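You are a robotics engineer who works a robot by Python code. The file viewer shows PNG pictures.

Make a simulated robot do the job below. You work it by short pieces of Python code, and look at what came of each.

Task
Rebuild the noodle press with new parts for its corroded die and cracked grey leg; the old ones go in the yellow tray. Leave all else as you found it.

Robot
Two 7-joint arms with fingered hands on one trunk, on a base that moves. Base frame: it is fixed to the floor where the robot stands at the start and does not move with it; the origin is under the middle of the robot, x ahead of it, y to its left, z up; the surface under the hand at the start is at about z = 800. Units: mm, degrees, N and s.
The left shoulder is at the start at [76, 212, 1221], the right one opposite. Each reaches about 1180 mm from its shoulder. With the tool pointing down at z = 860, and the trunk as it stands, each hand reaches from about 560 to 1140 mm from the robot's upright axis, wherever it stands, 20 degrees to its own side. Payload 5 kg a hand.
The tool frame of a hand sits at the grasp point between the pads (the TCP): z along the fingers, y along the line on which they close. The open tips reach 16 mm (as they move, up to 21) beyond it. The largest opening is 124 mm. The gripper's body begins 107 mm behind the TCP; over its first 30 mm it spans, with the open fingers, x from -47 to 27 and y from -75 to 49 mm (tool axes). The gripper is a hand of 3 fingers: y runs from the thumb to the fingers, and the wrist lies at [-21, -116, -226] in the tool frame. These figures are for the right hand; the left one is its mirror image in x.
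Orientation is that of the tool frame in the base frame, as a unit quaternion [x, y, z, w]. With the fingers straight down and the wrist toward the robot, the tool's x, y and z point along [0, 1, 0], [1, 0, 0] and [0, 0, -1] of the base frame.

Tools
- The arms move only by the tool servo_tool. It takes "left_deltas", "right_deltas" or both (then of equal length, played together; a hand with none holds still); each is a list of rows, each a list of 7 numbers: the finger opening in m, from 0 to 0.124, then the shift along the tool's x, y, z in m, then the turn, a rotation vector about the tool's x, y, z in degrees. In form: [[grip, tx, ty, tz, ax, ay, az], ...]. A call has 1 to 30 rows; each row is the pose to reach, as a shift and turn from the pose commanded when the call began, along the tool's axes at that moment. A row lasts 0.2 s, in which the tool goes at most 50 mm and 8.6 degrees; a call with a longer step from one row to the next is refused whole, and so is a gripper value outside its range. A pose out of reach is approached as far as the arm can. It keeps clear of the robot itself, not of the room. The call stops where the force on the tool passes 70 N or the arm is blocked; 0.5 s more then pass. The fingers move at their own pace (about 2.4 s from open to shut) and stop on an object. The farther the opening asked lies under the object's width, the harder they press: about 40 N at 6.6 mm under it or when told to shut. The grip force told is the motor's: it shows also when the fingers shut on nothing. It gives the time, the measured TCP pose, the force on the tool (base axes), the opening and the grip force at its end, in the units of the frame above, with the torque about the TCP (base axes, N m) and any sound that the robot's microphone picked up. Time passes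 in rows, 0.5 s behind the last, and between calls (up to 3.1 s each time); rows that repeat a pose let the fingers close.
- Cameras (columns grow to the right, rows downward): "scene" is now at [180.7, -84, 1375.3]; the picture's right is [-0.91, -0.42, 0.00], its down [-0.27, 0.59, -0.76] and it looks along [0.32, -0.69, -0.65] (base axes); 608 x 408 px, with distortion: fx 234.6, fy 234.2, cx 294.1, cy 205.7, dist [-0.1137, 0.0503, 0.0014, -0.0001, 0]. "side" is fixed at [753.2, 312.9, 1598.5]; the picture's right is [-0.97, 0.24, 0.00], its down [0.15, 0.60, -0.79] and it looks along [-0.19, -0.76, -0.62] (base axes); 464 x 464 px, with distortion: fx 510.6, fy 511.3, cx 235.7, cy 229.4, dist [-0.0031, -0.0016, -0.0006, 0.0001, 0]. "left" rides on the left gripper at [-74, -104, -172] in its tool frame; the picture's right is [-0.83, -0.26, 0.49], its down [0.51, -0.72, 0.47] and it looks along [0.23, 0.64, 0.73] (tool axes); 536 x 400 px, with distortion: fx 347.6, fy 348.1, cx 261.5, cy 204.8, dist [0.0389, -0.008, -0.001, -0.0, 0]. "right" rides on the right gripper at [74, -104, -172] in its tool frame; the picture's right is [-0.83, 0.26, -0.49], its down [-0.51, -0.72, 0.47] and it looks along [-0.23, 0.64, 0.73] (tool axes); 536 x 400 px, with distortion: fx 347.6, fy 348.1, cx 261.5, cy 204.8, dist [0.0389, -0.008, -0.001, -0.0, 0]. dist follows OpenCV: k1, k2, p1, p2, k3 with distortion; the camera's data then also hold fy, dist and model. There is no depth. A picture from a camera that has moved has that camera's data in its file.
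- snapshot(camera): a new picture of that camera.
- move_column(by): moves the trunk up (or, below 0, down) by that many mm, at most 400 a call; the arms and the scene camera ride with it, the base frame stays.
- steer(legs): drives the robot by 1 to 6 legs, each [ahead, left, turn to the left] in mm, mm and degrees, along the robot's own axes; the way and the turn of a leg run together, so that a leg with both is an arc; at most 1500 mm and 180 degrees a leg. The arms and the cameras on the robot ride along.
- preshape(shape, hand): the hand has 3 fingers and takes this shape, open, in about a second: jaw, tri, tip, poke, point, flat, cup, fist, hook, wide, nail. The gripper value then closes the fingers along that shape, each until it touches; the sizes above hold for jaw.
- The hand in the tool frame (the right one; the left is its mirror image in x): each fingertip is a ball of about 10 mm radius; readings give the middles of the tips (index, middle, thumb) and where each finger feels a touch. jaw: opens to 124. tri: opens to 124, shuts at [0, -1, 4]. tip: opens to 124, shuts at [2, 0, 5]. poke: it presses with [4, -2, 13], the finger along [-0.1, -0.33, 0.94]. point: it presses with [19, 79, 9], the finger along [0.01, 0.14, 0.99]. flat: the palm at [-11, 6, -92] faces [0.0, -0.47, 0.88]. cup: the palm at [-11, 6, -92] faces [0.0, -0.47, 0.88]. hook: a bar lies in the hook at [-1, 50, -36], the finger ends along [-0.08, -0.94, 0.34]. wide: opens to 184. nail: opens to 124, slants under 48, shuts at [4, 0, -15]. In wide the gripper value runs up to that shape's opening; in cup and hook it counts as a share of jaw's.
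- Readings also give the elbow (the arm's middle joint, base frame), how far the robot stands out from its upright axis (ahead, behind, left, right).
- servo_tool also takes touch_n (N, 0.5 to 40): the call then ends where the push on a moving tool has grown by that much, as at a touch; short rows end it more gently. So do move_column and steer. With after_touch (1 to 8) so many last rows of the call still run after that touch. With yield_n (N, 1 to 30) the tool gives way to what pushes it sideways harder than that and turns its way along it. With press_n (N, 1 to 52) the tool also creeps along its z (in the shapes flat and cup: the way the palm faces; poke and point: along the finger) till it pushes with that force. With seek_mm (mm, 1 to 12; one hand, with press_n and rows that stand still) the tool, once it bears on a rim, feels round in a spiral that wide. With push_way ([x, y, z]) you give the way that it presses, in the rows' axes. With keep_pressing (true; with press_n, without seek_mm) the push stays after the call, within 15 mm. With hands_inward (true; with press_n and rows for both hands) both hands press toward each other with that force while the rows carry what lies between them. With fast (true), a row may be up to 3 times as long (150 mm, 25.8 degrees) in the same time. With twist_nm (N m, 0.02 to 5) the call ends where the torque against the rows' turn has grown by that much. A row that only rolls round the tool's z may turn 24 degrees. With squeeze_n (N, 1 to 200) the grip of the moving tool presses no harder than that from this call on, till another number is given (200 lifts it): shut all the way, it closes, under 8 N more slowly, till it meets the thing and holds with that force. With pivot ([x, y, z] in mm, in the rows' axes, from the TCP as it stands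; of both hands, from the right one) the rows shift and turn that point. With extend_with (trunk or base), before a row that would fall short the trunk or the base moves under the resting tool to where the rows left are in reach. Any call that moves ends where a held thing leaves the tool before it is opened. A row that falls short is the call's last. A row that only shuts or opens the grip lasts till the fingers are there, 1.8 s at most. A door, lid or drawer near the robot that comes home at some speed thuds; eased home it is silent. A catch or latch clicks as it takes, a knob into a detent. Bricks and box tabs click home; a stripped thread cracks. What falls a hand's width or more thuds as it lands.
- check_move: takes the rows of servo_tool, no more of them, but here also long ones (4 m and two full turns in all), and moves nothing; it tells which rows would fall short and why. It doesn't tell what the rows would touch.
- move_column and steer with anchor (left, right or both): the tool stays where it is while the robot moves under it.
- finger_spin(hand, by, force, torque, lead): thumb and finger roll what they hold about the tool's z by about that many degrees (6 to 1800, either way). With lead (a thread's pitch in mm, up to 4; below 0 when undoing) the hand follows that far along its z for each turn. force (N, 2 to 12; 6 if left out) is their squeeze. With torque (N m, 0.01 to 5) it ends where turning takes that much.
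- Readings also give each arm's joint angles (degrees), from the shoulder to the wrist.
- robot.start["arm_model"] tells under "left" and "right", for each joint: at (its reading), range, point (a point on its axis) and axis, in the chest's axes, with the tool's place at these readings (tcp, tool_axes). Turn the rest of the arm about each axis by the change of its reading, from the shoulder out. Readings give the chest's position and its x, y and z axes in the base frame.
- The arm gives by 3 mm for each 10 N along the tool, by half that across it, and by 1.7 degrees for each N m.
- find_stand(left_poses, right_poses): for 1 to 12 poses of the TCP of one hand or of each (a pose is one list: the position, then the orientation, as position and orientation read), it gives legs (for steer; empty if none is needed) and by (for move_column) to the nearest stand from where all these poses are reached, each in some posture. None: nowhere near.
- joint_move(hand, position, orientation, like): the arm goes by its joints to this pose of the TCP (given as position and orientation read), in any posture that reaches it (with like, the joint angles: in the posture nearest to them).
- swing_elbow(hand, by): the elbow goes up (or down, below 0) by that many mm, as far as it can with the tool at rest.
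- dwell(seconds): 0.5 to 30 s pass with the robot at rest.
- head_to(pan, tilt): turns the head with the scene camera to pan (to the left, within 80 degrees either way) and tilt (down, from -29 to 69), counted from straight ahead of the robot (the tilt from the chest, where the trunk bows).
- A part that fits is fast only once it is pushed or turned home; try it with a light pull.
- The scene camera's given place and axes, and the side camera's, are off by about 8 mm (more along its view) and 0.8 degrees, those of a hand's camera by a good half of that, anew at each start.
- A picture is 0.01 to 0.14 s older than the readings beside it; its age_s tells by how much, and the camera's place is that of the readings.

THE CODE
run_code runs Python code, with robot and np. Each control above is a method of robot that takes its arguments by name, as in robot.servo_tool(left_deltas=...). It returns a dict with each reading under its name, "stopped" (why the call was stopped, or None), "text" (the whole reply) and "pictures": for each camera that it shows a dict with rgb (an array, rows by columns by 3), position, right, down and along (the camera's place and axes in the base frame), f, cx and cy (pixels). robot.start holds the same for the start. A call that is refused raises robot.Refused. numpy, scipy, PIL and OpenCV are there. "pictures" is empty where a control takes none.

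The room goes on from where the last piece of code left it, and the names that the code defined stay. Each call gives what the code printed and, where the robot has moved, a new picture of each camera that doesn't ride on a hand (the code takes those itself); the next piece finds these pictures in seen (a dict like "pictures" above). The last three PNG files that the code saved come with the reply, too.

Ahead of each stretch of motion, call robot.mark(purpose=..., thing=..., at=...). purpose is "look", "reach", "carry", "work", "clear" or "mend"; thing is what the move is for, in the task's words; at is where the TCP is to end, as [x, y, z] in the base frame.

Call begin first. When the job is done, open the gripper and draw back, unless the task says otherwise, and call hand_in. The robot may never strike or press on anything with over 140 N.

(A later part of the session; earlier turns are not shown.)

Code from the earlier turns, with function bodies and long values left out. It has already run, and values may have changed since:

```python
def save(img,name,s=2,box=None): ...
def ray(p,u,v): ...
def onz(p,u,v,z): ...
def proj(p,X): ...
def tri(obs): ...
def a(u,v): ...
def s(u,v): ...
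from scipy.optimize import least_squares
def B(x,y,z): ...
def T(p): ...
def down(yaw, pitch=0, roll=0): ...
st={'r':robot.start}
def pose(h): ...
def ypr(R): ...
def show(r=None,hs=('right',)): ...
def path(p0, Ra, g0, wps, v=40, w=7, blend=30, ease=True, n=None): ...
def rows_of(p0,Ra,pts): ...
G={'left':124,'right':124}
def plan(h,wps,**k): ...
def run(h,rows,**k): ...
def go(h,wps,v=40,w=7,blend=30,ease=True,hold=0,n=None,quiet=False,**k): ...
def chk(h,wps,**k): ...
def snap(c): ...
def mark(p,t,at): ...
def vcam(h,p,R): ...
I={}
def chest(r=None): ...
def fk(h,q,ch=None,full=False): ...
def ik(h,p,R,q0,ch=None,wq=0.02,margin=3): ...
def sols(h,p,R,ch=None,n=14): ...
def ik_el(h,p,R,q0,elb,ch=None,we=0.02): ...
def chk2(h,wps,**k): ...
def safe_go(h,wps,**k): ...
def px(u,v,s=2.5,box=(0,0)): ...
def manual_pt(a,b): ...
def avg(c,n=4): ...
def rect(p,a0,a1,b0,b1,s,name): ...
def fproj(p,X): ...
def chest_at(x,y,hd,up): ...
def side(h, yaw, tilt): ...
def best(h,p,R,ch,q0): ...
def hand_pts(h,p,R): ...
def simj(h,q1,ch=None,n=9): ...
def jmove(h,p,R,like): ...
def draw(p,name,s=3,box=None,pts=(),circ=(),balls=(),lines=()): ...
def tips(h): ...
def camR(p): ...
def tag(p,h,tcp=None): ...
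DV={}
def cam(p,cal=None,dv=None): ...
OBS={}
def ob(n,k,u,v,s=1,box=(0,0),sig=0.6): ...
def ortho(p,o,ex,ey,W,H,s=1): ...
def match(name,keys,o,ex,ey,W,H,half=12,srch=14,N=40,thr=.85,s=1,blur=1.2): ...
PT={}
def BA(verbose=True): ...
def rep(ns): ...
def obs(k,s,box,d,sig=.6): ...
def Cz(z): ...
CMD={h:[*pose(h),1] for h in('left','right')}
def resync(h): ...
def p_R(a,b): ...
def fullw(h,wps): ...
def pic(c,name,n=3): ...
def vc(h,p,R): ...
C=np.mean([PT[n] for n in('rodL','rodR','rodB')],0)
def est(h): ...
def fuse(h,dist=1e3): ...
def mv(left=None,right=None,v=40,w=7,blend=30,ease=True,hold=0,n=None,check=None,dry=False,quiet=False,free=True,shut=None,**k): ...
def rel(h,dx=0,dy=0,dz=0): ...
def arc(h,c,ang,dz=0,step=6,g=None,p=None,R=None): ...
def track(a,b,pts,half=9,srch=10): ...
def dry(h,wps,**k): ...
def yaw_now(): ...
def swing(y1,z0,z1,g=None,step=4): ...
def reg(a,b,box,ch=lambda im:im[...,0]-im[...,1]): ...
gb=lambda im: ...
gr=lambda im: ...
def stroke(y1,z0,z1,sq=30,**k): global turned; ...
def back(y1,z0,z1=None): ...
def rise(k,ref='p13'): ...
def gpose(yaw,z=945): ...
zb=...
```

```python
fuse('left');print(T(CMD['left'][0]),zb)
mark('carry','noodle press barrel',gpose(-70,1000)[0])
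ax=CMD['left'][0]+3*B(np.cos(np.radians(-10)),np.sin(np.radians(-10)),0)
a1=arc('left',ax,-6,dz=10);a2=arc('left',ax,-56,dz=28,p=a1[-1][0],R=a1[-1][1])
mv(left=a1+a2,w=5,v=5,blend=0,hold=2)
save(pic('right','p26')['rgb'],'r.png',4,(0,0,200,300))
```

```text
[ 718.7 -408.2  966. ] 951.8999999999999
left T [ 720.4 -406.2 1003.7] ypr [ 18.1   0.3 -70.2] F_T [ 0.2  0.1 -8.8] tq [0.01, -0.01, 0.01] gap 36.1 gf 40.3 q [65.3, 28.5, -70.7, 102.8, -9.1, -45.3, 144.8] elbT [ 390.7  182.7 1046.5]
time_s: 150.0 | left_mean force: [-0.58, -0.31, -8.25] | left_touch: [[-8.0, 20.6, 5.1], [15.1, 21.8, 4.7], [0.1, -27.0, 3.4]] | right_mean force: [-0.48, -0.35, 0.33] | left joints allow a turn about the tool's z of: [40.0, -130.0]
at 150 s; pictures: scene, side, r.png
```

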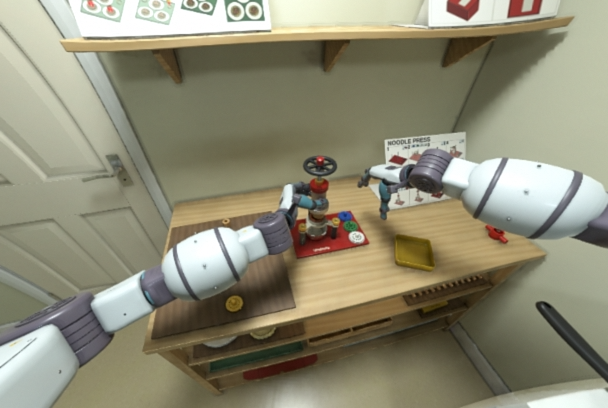

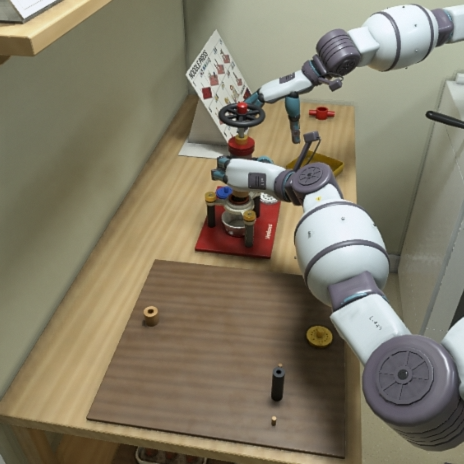

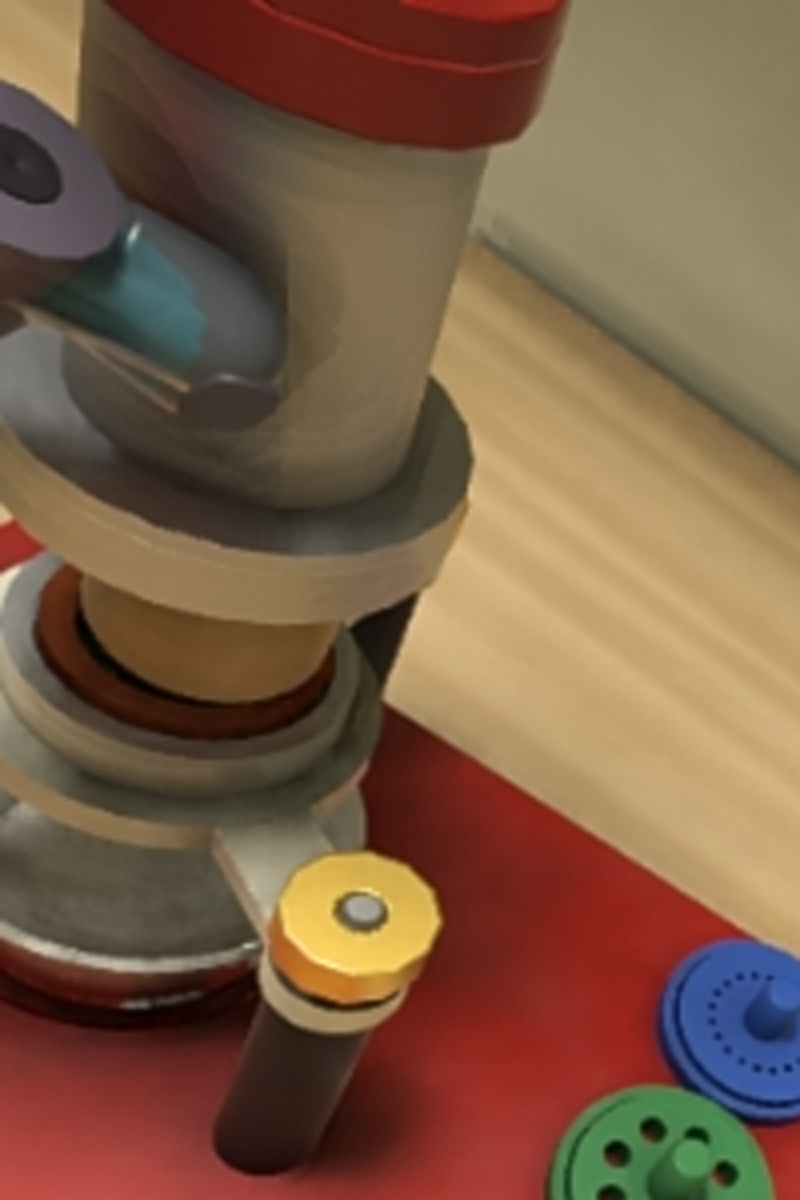

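```python
def fitc(views,x0,fix={}):
    # views: list of (cam, [(u,v)...]); horizontal circle: x,y (table axes), z, r
    names=['x','y','z','r'];free=[i for i,n in enumerate(names) if n not in fix]
    def full(x):
        a=np.array(x0,float)
        for n,v in fix.items(): a[names.index(n)]=v
        a[free]=x;return a
    def f(x):
        a=full(x);t=np.linspace(0,2*np.pi,720);res=[]
        for q,pts in views:
            c0=B(*a[:3]);uv=fproj(q,c0+a[3]*np.stack([np.cos(t),np.sin(t),0*t],1));cc=fproj(q,c0)[0]
            for p_ in pts:
                d=np.linalg.norm(uv-p_,axis=1);i=d.argmin();tg=uv[(i+1)%719]-uv[i-1];tg/=np.linalg.norm(tg);e=p_-uv[i];res.append(tg[0]*e[1]-tg[1]*e[0])
        return np.array(res)
    s=least_squares(f,np.array(x0,float)[free],diff_step=1e-5);return full(s.x).round(1),round(float(np.sqrt(np.mean(s.fun**2))),2)
def pp(L,s,box=(0,0)): return [np.array(px(u,v,s,box)) for u,v in L]
save(I['p26']['rgb'],'r.png',10,(0,110,130,230))
save(pic('side','d4')['rgb'],'s.png',10,(200,160,280,250))
```

```text
at 150 s; pictures: r.png, s.png
```

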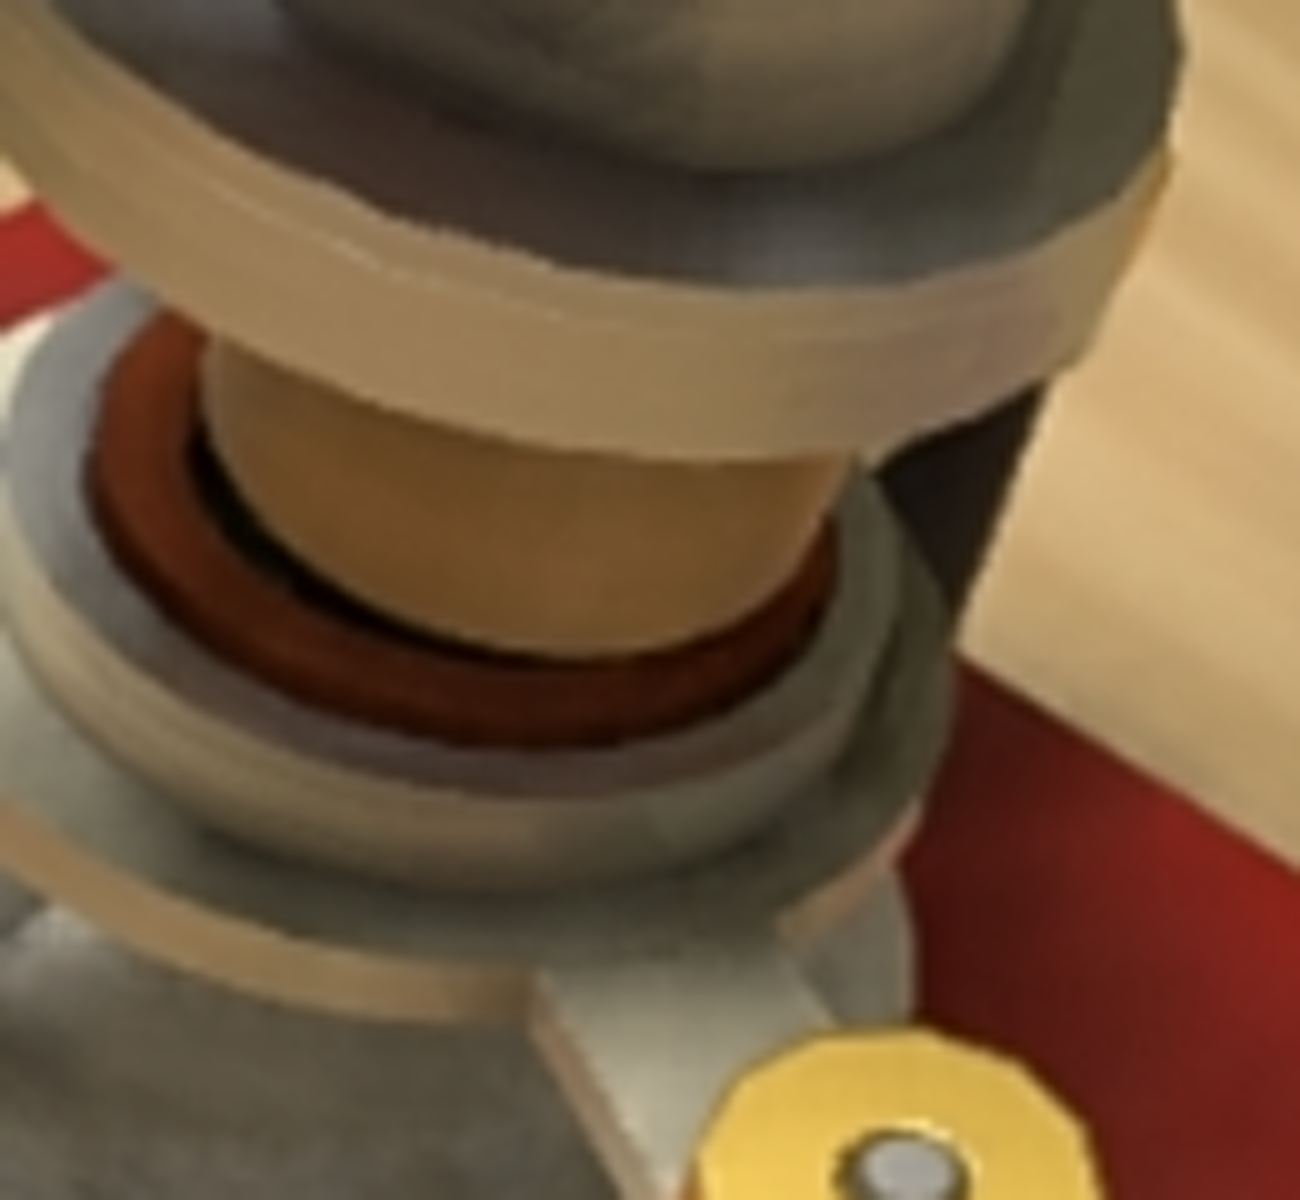

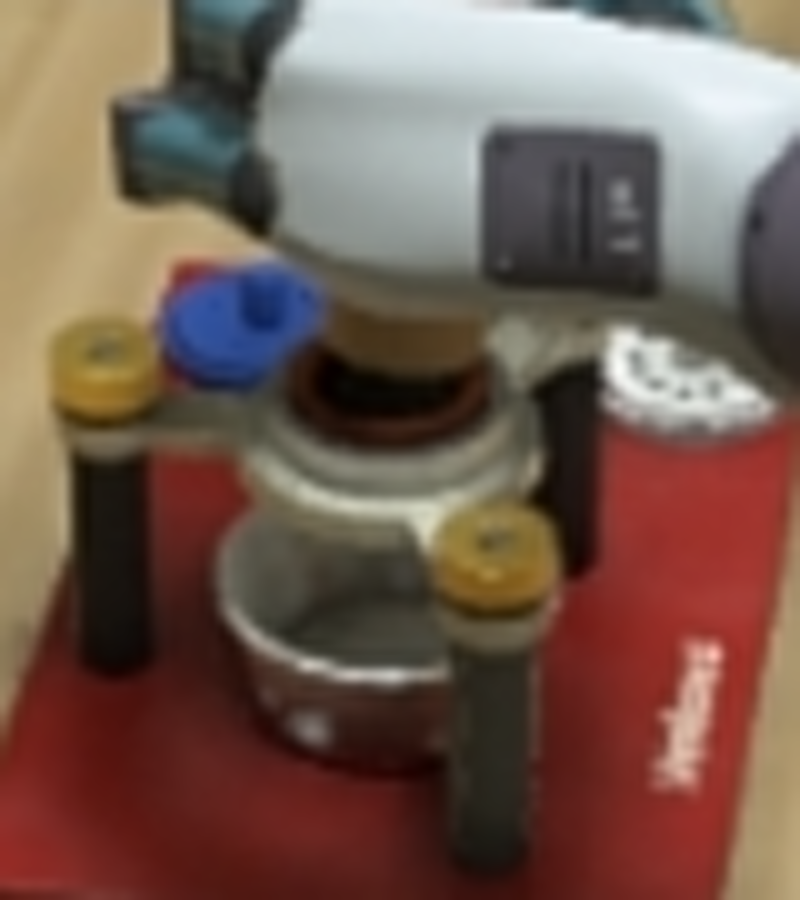

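```python
q=cam('p26');bx=(0,110);cT=T(C)
rim=pp([(3,450),(30,555),(130,665),(260,742),(400,785),(550,797),(700,775),(820,710),(885,630),(900,540),(30,365),(100,295)],10,bx)
rimin=pp([(83,470),(110,545),(200,645),(350,718),(520,748),(680,728),(800,650),(838,570),(100,385),(165,315)],10,bx)
sealin=pp([(185,440),(205,520),(290,600),(400,650),(520,670)],10,bx)
pis=pp([(203,390),(225,470),(300,565),(400,622),(500,650),(590,657),(700,637),(780,585),(830,510)],10,bx)
ring=pp([(0,805),(150,885),(300,935),(450,965),(850,860),(920,785),(953,690)],10,bx)
flb=pp([(35,205),(130,280),(280,365),(430,420),(600,452),(760,460),(900,440),(1050,378)],10,bx)
flt=pp([(60,40),(200,140),(400,220),(600,272),(800,290),(1000,262),(1130,190),(1180,70)],10,bx)
for n,pts,x0 in(('rim',rim,(900,31)),('rimin',rimin,(900,26)),('sealin',sealin,(900,20)),('piston',pis,(908,20)),('ring',ring,(889,36)),('flange top',flt,(965,36)),('flange bot',flb,(950,36))):
    print(n,fitc([(q,pts)],[cT[0],cT[1],*x0],dict(x=cT[0],y=cT[1])),fitc([(q,pts)],[cT[0],cT[1],*x0],dict(z=x0[0])))
qd=cam('d4');ps=pp([(325,330),(350,360),(400,374),(450,372),(485,345)],10,(200,160))
print('piston 2 views',fitc([(q,pis),(qd,ps)],[cT[0],cT[1],908,20]))
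```

```text
rim (array([ 724. , -408.6,  899.6,   29.5]), 1.02) (array([ 724.4, -409.4,  900. ,   29.7]), 0.36)
rimin (array([ 724. , -408.6,  900. ,   24.9]), 0.94) (array([ 724.7, -409.2,  900. ,   25.2]), 0.15)
sealin (array([ 724. , -408.6,  901.3,   18.2]), 0.18) (array([ 725.9, -408.2,  900. ,   19. ]), 0.08)
piston (array([ 724. , -408.6,  908.2,   21.2]), 3.24) (array([ 724.8, -411.8,  908. ,   20.7]), 0.41)
ring (array([ 724. , -408.6,  889.1,   37.5]), 0.29) (array([ 724.2, -408.3,  889. ,   37.7]), 0.28)
flange top (array([ 724. , -408.6,  962.7,   37.2]), 0.71) (array([ 722.2, -408.3,  965. ,   38. ]), 0.34)
flange bot (array([ 724. , -408.6,  947.8,   38. ]), 0.29) (array([ 721.6, -410.3,  950. ,   37.2]), 0.2)
piston 2 views (array([ 719.4, -414.8,  914.6,   20.1]), 0.39)
at 150 s; pictures: none, as the robot has not moved
```

```python
mark('reach','noodle press piston',B(721,-414,926))
r=robot.preshape(shape='tip',hand='right');st['r']=r;G['right']=124
print(r['right_fingertips'],r['right_finger_gap'])
save(pic('left','l6')['rgb'],'l.png',2);save(pic('right','p27')['rgb'],'r.png',2)
save(pic('scene','s3')['rgb'],'a.png',10,(285,180,355,250))
```

```text
[[0.9, 71.9, 3.6], [-13.5, -4.2, -55.4], [0.7, -72.3, 2.3]] 116.1
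at 156 s; pictures: scene, side, l.png, r.png, a.png
```

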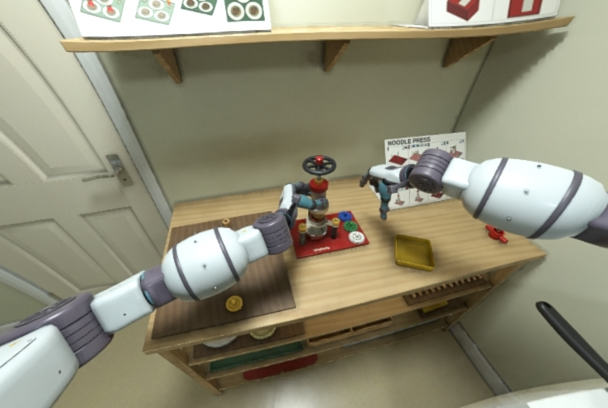

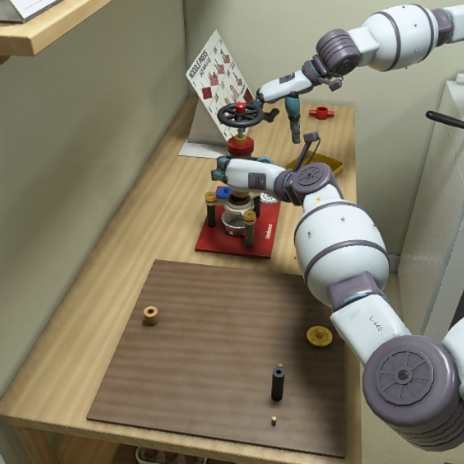

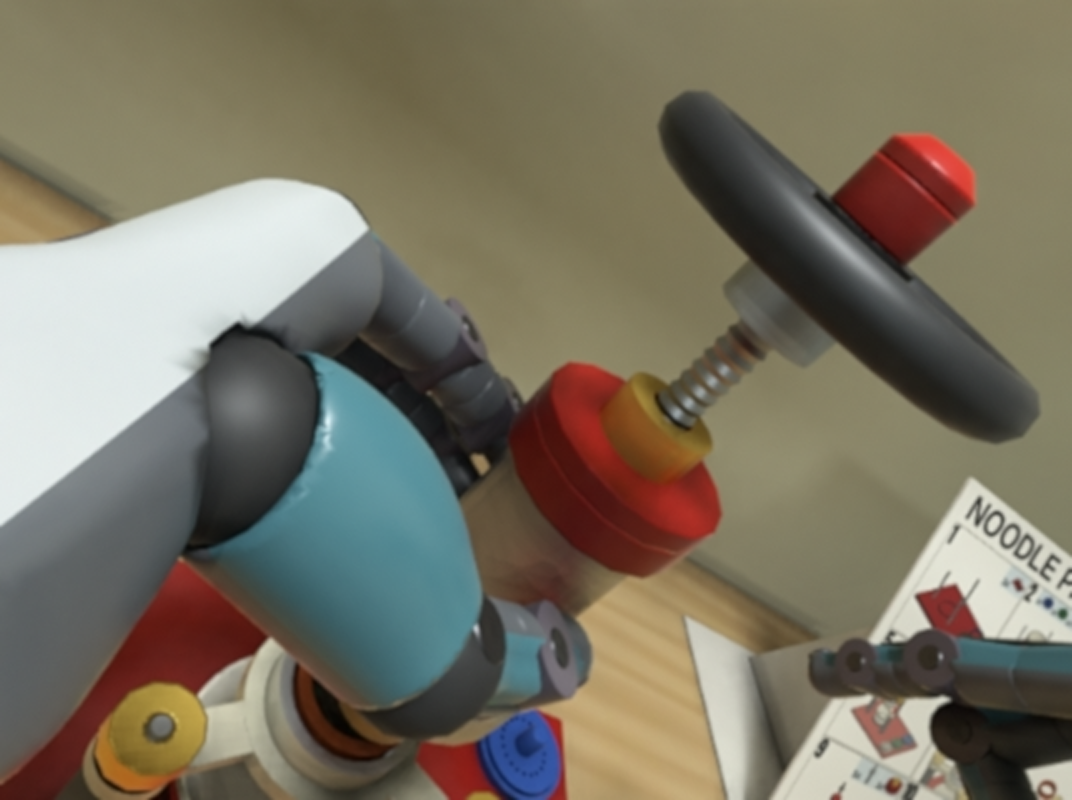

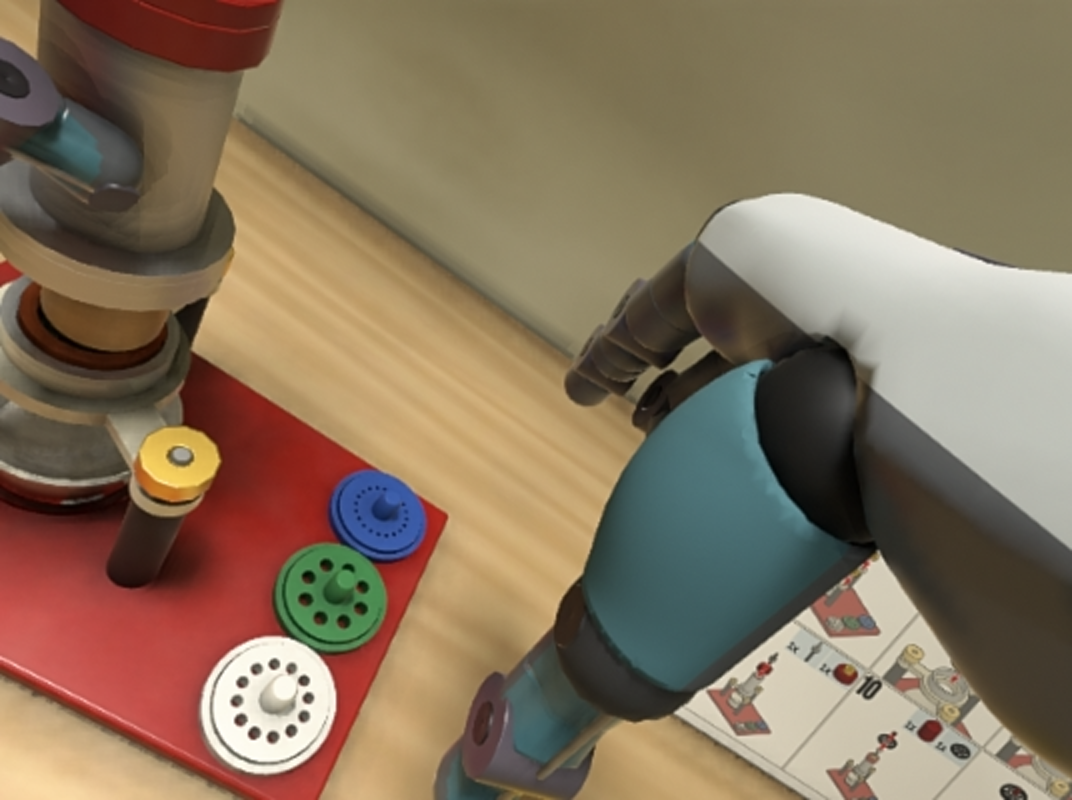

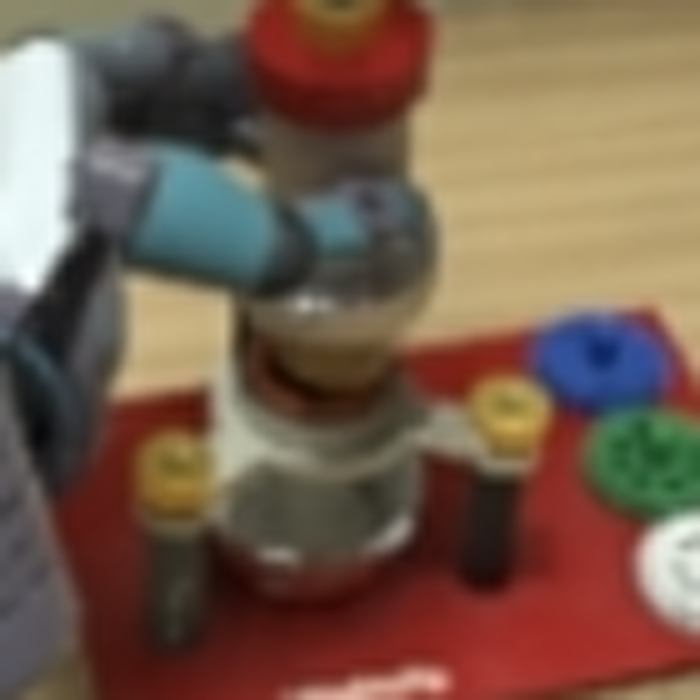

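```python
RP=side('right',90,18)
GP=B(720.5,-414,927)
mark('reach','noodle press piston',GP)
mv(right=[(GP-95*RP[:,2],RP,76)],w=6.5)
print(st['r']['right_fingertips'])
save(pic('right','p28')['rgb'],'r.png',2.5);save(pic('left','l7')['rgb'],'l.png',6,(100,290,300,400))
```

```text
right T [ 720.1 -504.3  956.9] ypr [ 0.1 -0.  71.9] F_T [0.1 0.9 0.1] tq [-0.03, -0.01, 0.0] gap 77.5 gf 0.0 q [58.9, 48.7, -51.0, 73.4, 140.5, -42.7, -9.0] elbT [ 170.4 -755.7 1095.8]
time_s: 160.7 | left_touch: [[-7.7, 21.8, 5.3], [14.7, 21.3, 5.4], [-0.7, -26.4, 3.8]] | right joints allow a turn about the tool's z of: [150.0, -70.0]
[[0.7, 47.8, 4.7], [-13.1, -4.9, -56.8], [-0.3, -49.0, 4.0]]
at 161 s; pictures: scene, side, r.png, l.png
```

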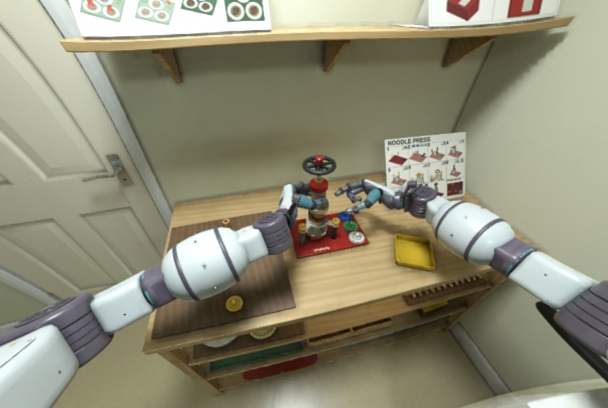

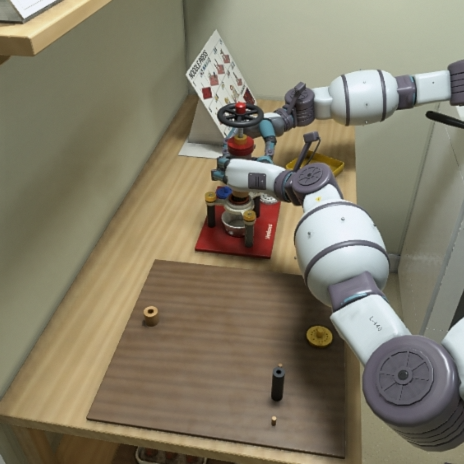

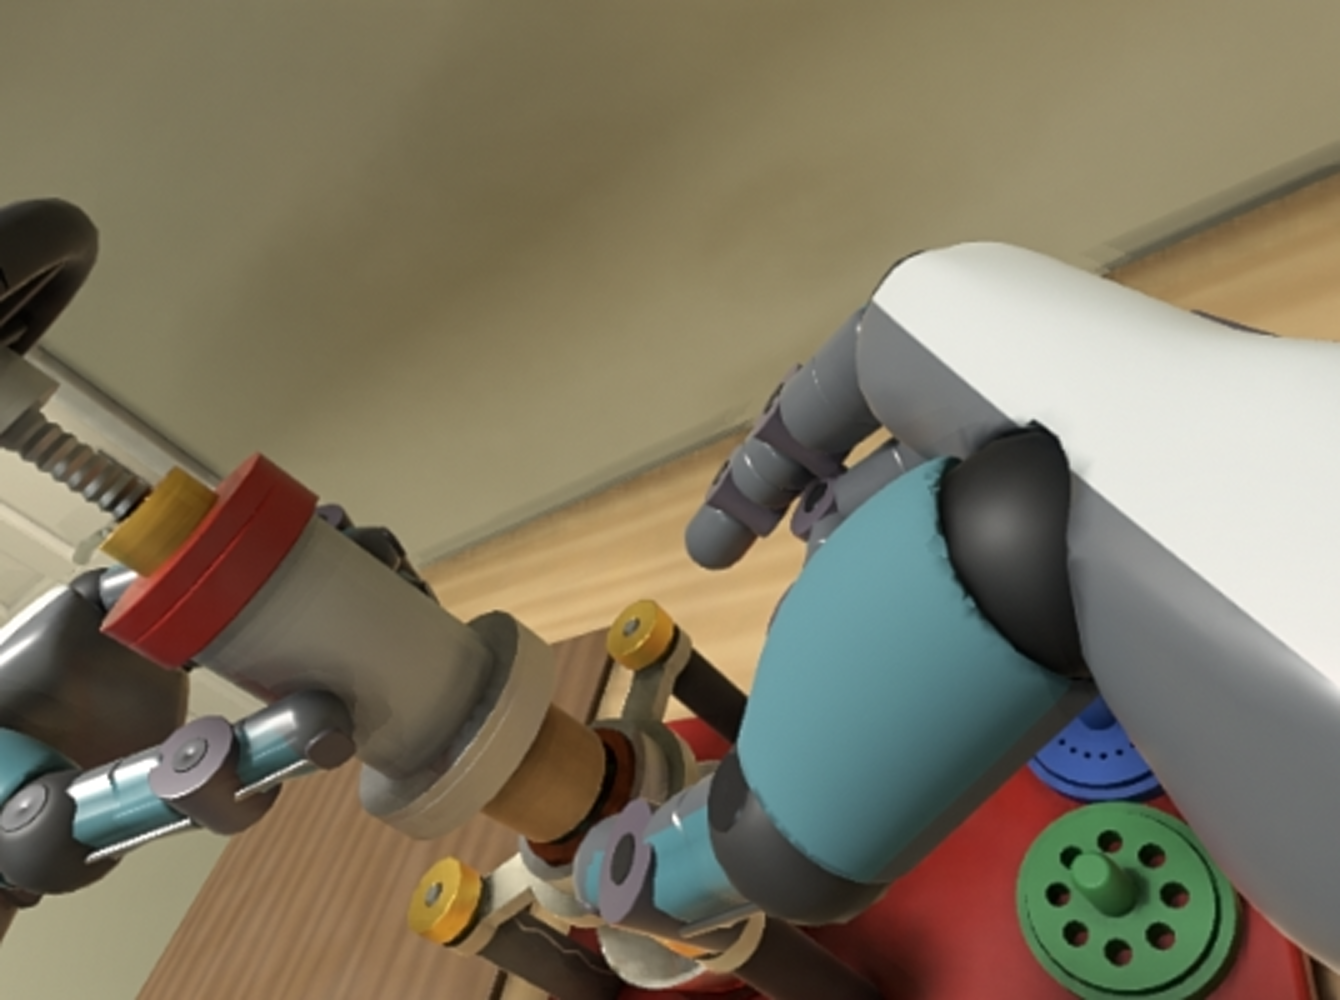

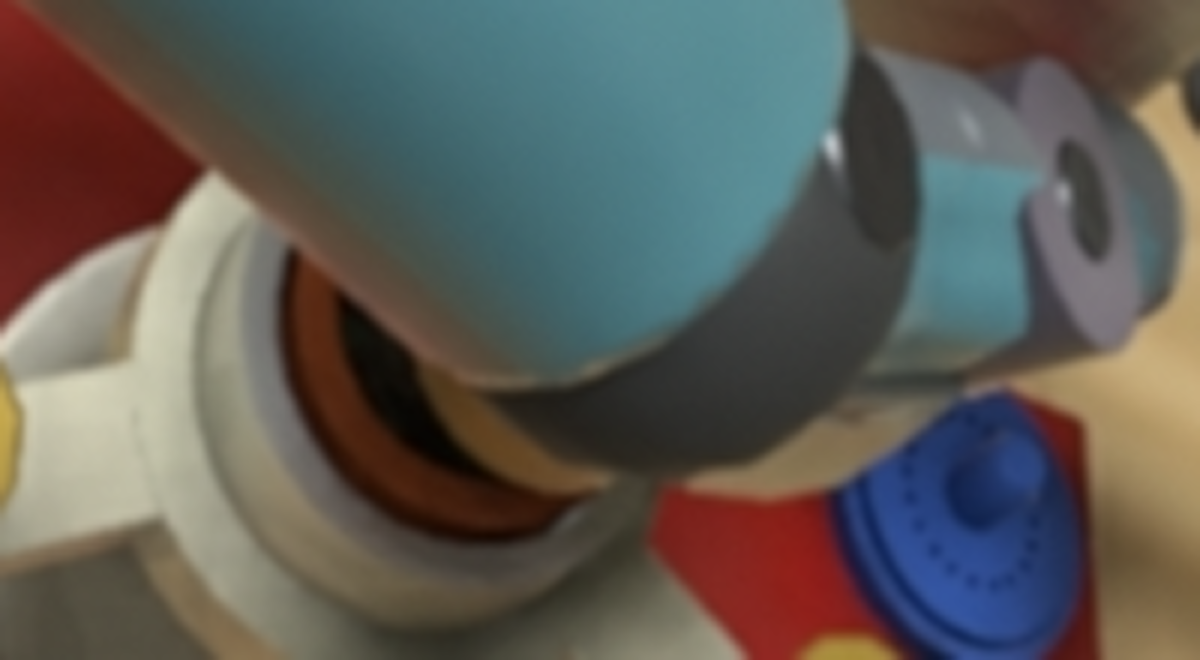

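```python
obs('p28',2.5,(0,0),dict(rodB=(631,627),rodL=(432,893),greenknob=(1089,871)))
obs('l6',2,(0,0),dict(rodL=(160,726),stand=(683,616)))
obs('p27',2,(0,0),dict(rodR=(182,455),baseBR=(448,514),greenknob=(346,579)))
nm=BA();rep(['rodB','rodL','rodR','greenknob']);print(DV['p28'],DV['l6'],DV['p27'])
DV['l7']=DV['l6'];DV['p26']=DV['p27']
C=np.mean([PT[n] for n in('rodL','rodR','rodB')],0);cT=T(C);print('centre',cT)
save(I['p28']['rgb'],'r.png',10,(140,230,270,370))
```

```text
left [ 2.7 -3.  -1.3 -0.  -0.1 -0.3] +- [1.2 1.2 1.  0.1 0.2 0.2]
right [ 5.6 -8.3 -4.4  0.6 -0.1  0.3] +- [0.7 0.9 0.8 0.1 0.1 0.1]
scene [-2.7 -6.2  7.3  0.3 -0.4  0.8] +- [2.5 2.8 2.1 0.2 0.2 0.2]
side [ 4.4  1.8 -3.9  0.3  0.1  0.2] +- [3.8 3.4 3.6 0.2 0.2 0.2]
rms 0.36159178160102956
rodB [ 792.6 -408.4  905.9] {'d2': 0.2, 's0': 0.3, 'p3': 0.3, 'l1': 0.1, 'p5': 0.5, 'p28': 0.2}
rodL [ 688.  -346.9  906.4] {'s2': 0.0, 'd2': 0.1, 's0': 0.3, 'p1': 0.2, 'l2': 0.1, 'p28': 0.1, 'l6': 0.1}
rodR [ 688.1 -468.9  905.5] {'p2': 0.8, 'p3': 0.3, 's2': 0.1, 'd2': 0.2, 's0': 0.2, 'l2': 0.1, 'p5': 0.1, 'p27': 0.3}
greenknob [ 722.9 -552.5  835.5] {'p1': 2.4, 'p2': 0.3, 'p3': 0.7, 'p5': 0.3, 'p28': 0.2, 'p27': 0.3}
[-0.1 -0.3 -0.2 -0.   0.  -0. ] [-0.1  0.   0.  -0.   0.  -0. ] [ 0.2  0.5  0.1  0.  -0.   0. ]
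centre [ 722.9 -408.1  905.9]
at 161 s; pictures: r.png
```

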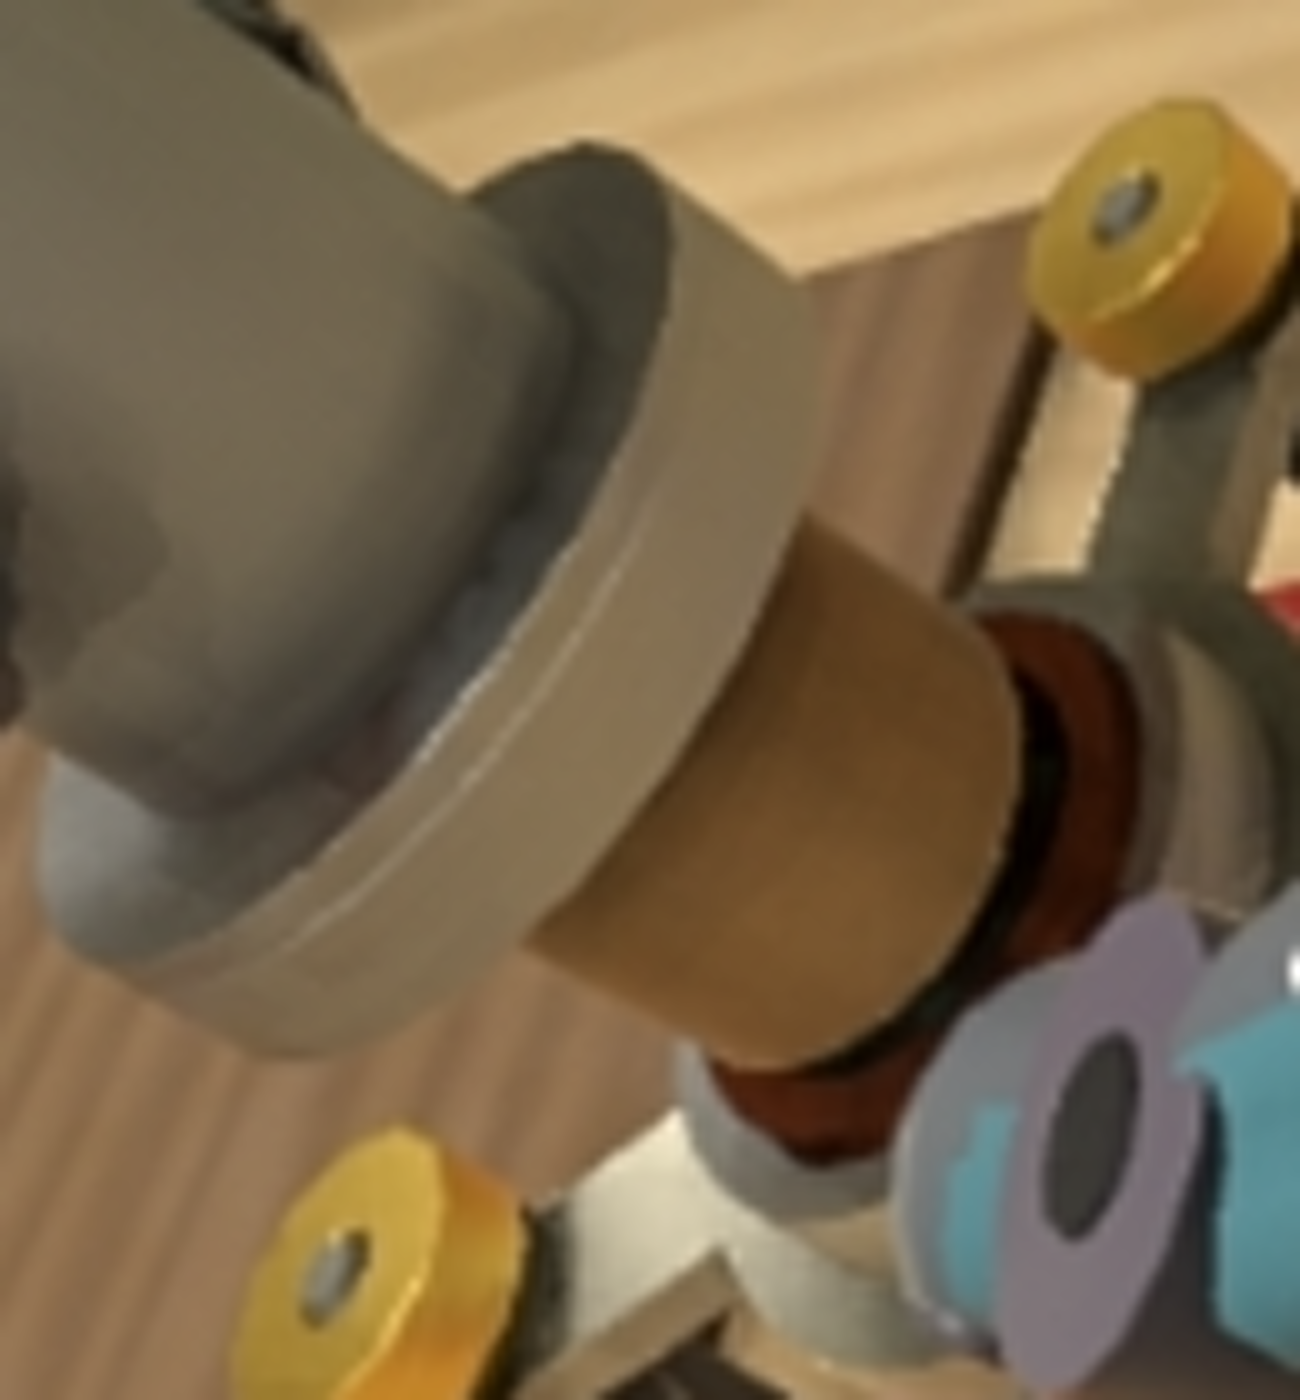

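```python
del OBS['greenknob']['p1']
def fitcyl(ends,sides,x0,fix={},more=()):
    # base circle centre x,y,z (table axes), radius, lean ax, ay (deg). ends: (cam,pts[,h,r]); sides: (cam,pts[,r])
    names=['x','y','z','r','ax','ay']+[m for m,_ in more];x0=list(x0)+[v for _,v in more];free=[i for i,n in enumerate(names) if n not in fix]
    def full(x):
        a=np.array(x0,float)
        for n,v in fix.items(): a[names.index(n)]=v
        a[free]=x;return a
    def f(x):
        a=full(x);D_=dict(zip(names,a));val=lambda s:D_[s] if isinstance(s,str) else s
        ax=B(np.tan(np.radians(a[4])),np.tan(np.radians(a[5])),1);ax/=np.linalg.norm(ax);e1=np.cross(ax,[0,1,0]);e1/=np.linalg.norm(e1);e2=np.cross(ax,e1)
        t=np.linspace(0,2*np.pi,720)[:,None];res=[];c0=B(*a[:3])
        for E in ends:
            q,pts=E[:2];h=val(E[2]) if len(E)>2 else 0;r=val(E[3]) if len(E)>3 else a[3]
            uv=fproj(q,c0+h*ax+r*(np.cos(t)*e1+np.sin(t)*e2))
            for p_ in pts:
                i=np.linalg.norm(uv-p_,axis=1).argmin();tg=uv[(i+1)%719]-uv[i-1];tg/=np.linalg.norm(tg);e=p_-uv[i];res.append(tg[0]*e[1]-tg[1]*e[0])
        for E in sides:
            q,pts=E[:2];r=val(E[2]) if len(E)>2 else a[3]
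            for p_ in pts:
                o,d=ray(q,*p_);n_=np.cross(d,ax);n_/=np.linalg.norm(n_);res.append((abs((c0-o)@n_)-r)*q['f']/np.linalg.norm(c0-o))
        return np.array(res)
    s=least_squares(lambda x:f(x+np.array(x0,float)[free]),np.zeros(len(free))+1e-3,diff_step=None,jac='3-point',x_scale=1.0)
    a=full(s.x+np.array(x0,float)[free]);sd=np.sqrt(np.diag(np.linalg.pinv(s.jac.T@s.jac)))*0.4
    print({n:round(float(v),1) for n,v in zip(names,a)},'sd',sd.round(1),'rms',round(float(np.sqrt(np.mean(s.fun**2))),2));return a
b8=(140,230);q8=cam('p28');q6=cam('p26');ql=cam('l7')
e8=pp([(995,655),(1020,720),(1012,820),(970,925),(900,1010),(820,1058),(760,1068)],10,b8)
s8=pp([(815,517),(880,560),(940,598),(535,950),(600,990),(660,1026)],10,b8)
el=pp([(422,390),(450,432),(500,470),(560,492)],6,(100,290))
pis_fit=fitcyl([(q8,e8),(q6,pis[1:-1]),(ql,el)],[(q8,s8)],[721,-413,912,20,0,0])
rim8=pp([(715,1075),(760,1135),(820,1165),(1115,900),(1138,780),(1115,665),(1040,615)],10,b8);riml=pp([(290,255),(280,330),(310,430),(380,505),(480,543),(550,530)],6,(100,290))
fitcyl([(q8,rim8),(q6,rimin),(ql,riml)],[],[723,-408,900,25,0,0],dict(ax=0,ay=0))
ft8=pp([(590,143),(665,200),(660,330),(590,520),(460,705),(300,880),(130,968),(45,900),(45,780),(490,185)],10,b8);fb8=pp([(825,380),(800,520),(720,690),(600,860),(480,970),(300,1058)],10,b8)
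sb8=pp([(200,10),(350,118),(440,183),(60,757),(130,797)],10,b8)
fl_fit=fitcyl([(q8,fb8),(q6,flb),(q8,ft8,'h'),(q6,flt,'h')],[(q8,sb8,'rb')],[721,-409,950,37.5,0,0],more=[('h',15),('rb',24)])
```

```text
{'x': 719.9, 'y': -412.6, 'z': 915.6, 'r': 20.0, 'ax': -3.8, 'ay': -2.9} sd [0.2 0.3 0.3 0.1 1.1 1.5] rms 0.43
{'x': 722.9, 'y': -408.3, 'z': 902.8, 'r': 25.2, 'ax': 0.0, 'ay': 0.0} sd [0.1 0.1 0.2 0.1] rms 0.36
{'x': 718.0, 'y': -411.7, 'z': 953.4, 'r': 36.1, 'ax': -0.1, 'ay': 2.6, 'h': 15.5, 'rb': 24.9} sd [0.2 0.2 0.2 0.1 0.3 0.3 0.1 0.2] rms 0.65
at 161 s; pictures: none, as the robot has not moved
```

```python
GP=B(719.2,-413.2,927)-4.5*RP[:,2]
mark('reach','noodle press piston',GP)
mv(right=[(GP,RP,66)],v=20,touch_n=4,hold=1)
print([T(x) for x in tips('right')])
save(pic('right','p29')['rgb'],'r.png',2.5)
```

```text
right T [ 719.8 -417.7  930.1] ypr [ 0.1 -0.  71.9] F_T [-0.3 -0.3  0.6] tq [0.01, 0.04, -0.01] gap 67.1 gf 0.0 q [57.3, 45.1, -53.8, 78.4, 136.7, -34.3, -6.7] elbT [ 180.1 -738.4 1072.5]
time_s: 164.8 | left_touch: [[-8.4, 22.2, 4.9], [15.1, 22.4, 5.3], [0.4, -27.0, 3.7]] | right joints allow a turn about the tool's z of: [160.0, -90.0]
[array([ 762.9, -412.8,  928.4]), array([ 716. , -474.9,  935.7]), array([ 675.3, -413.5,  929.2])]
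at 165 s; pictures: scene, side, r.png
```

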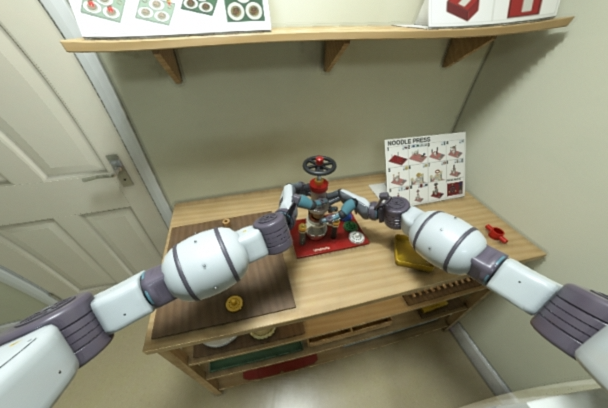

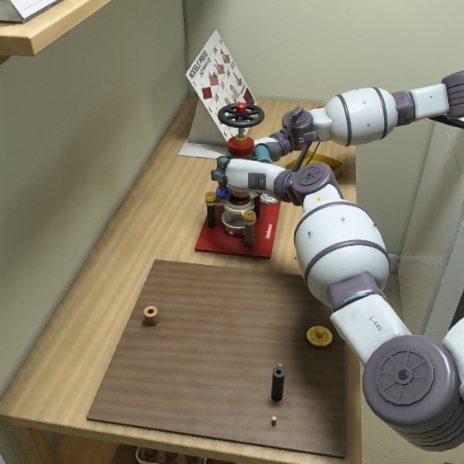

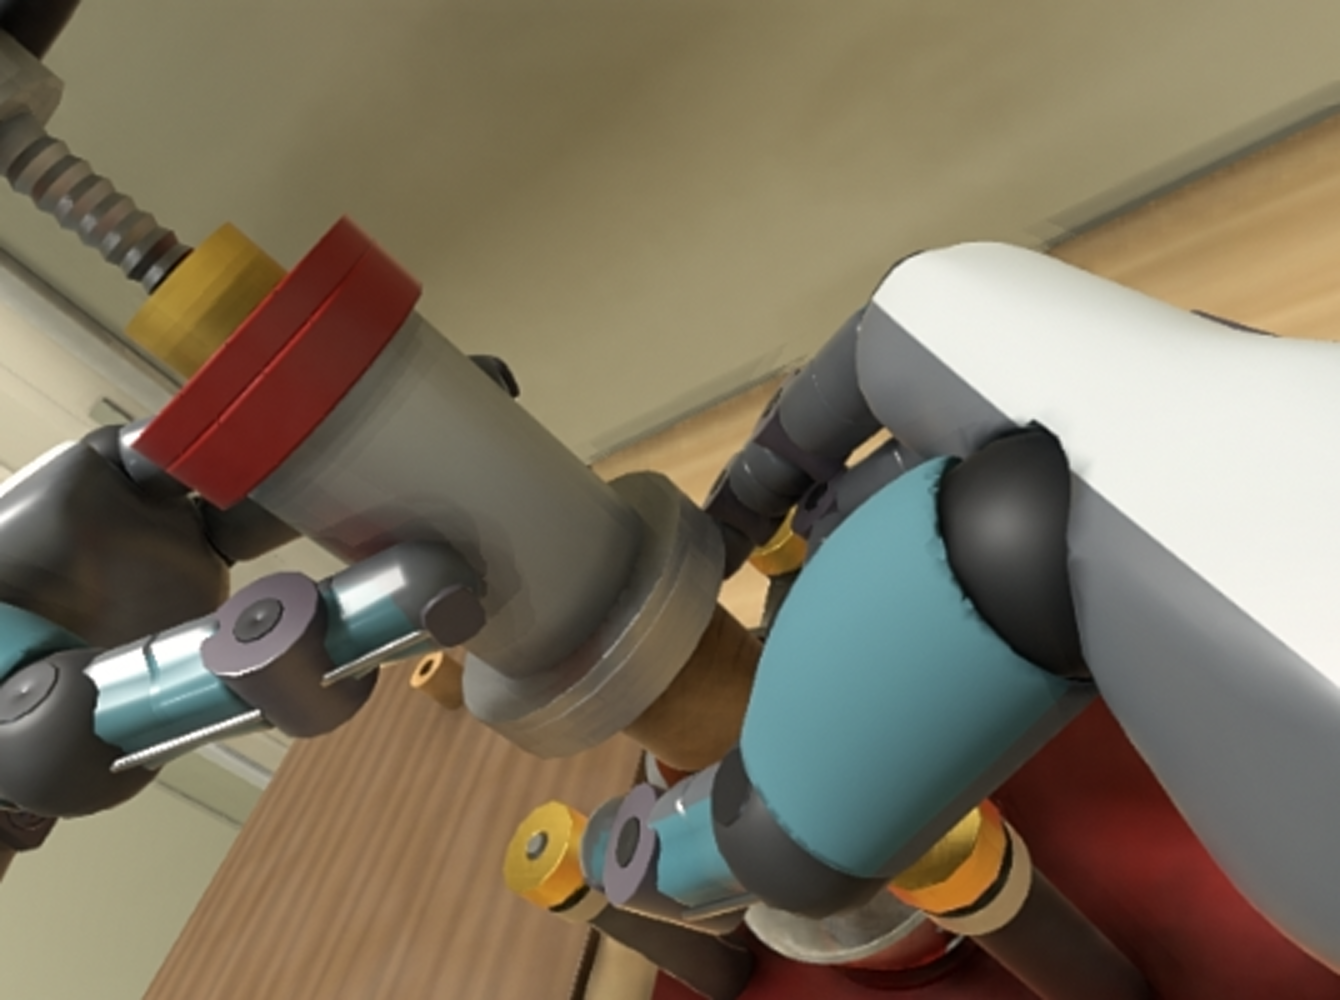

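```python
mv(right=[(CMD['right'][0],None,52)],n=1,shut=0,hold=2,squeeze_n=10,free=False)
print(st['r']['right_fingertips'])
pic('right','p30')
mark('carry','noodle press barrel',rel('left',dz=62))
mv(left=[(rel('left',dz=62),)],n=13,hold=1,touch_n=5)
show(hs=('right',))
save(pic('right','p31')['rgb'],'r.png',2.5);save(pic('left','l8')['rgb'],'l.png',2)
```

```text
right T [ 719.9 -418.1  930.1] ypr [ 0.1 -0.  71.9] F_T [-0.4 -0.7  0.2] tq [-0.04, 0.0, 0.03] gap 32.8 gf 10.1 q [57.3, 45.1, -53.8, 78.4, 136.7, -34.3, -6.7] elbT [ 180.1 -738.4 1072.5]
time_s: 167.7 | left_mean force: [-0.02, 0.21, -8.39] | left_touch: [[-4.8, 22.0, 4.9], [15.4, 21.0, 4.9], [-1.0, -26.3, 3.2]] | right_mean force: [0.1, 0.06, -0.03] | right_touch: [[1.7, 18.9, 4.5], -, [0.3, -21.3, 2.0]] | right joints allow a turn about the tool's z of: [160.0, -90.0]
[[2.1, 23.0, 4.9], [-12.3, -4.1, -70.6], [0.8, -25.4, 3.2]]
left T [ 719.  -404.9 1065.3] ypr [ 18.2   0.3 -70.2] F_T [-0.3  0.2 -8.6] tq [0.06, -0.01, 0.03] gap 27.3 gf 39.7 q [70.0, 29.5, -70.5, 106.8, -2.6, -49.6, 142.4] elbT [ 413.   188.6 1079.3]
time_s: 170.8 | left_touch: [[-6.9, 20.9, 4.5], [14.6, 19.0, 6.4], [-4.1, -26.6, 3.3]] | right_touch: [[1.2, 19.1, 5.1], -, [-0.2, -21.4, 1.2]] | left joints allow a turn about the tool's z of: [50.0, -120.0]
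right T [ 719.8 -417.9  930.1] ypr [ 0.1 -0.  71.9] F_T [-0.8 -0.7  1. ] tq [-0.04, 0.02, 0.01] gap 30.3 gf 9.9 q [57.4, 45.2, -53.8, 78.5, 136.7, -34.3, -6.7] elbT [ 180.1 -738.4 1072.5]
time_s: 170.8 | left_touch: [[-6.9, 20.9, 4.5], [14.6, 19.0, 6.4], [-4.1, -26.6, 3.3]] | right_touch: [[1.2, 19.1, 5.1], -, [-0.2, -21.4, 1.2]] | left joints allow a turn about the tool's z of: [50.0, -120.0]
at 171 s; pictures: scene, side, r.png, l.png
```

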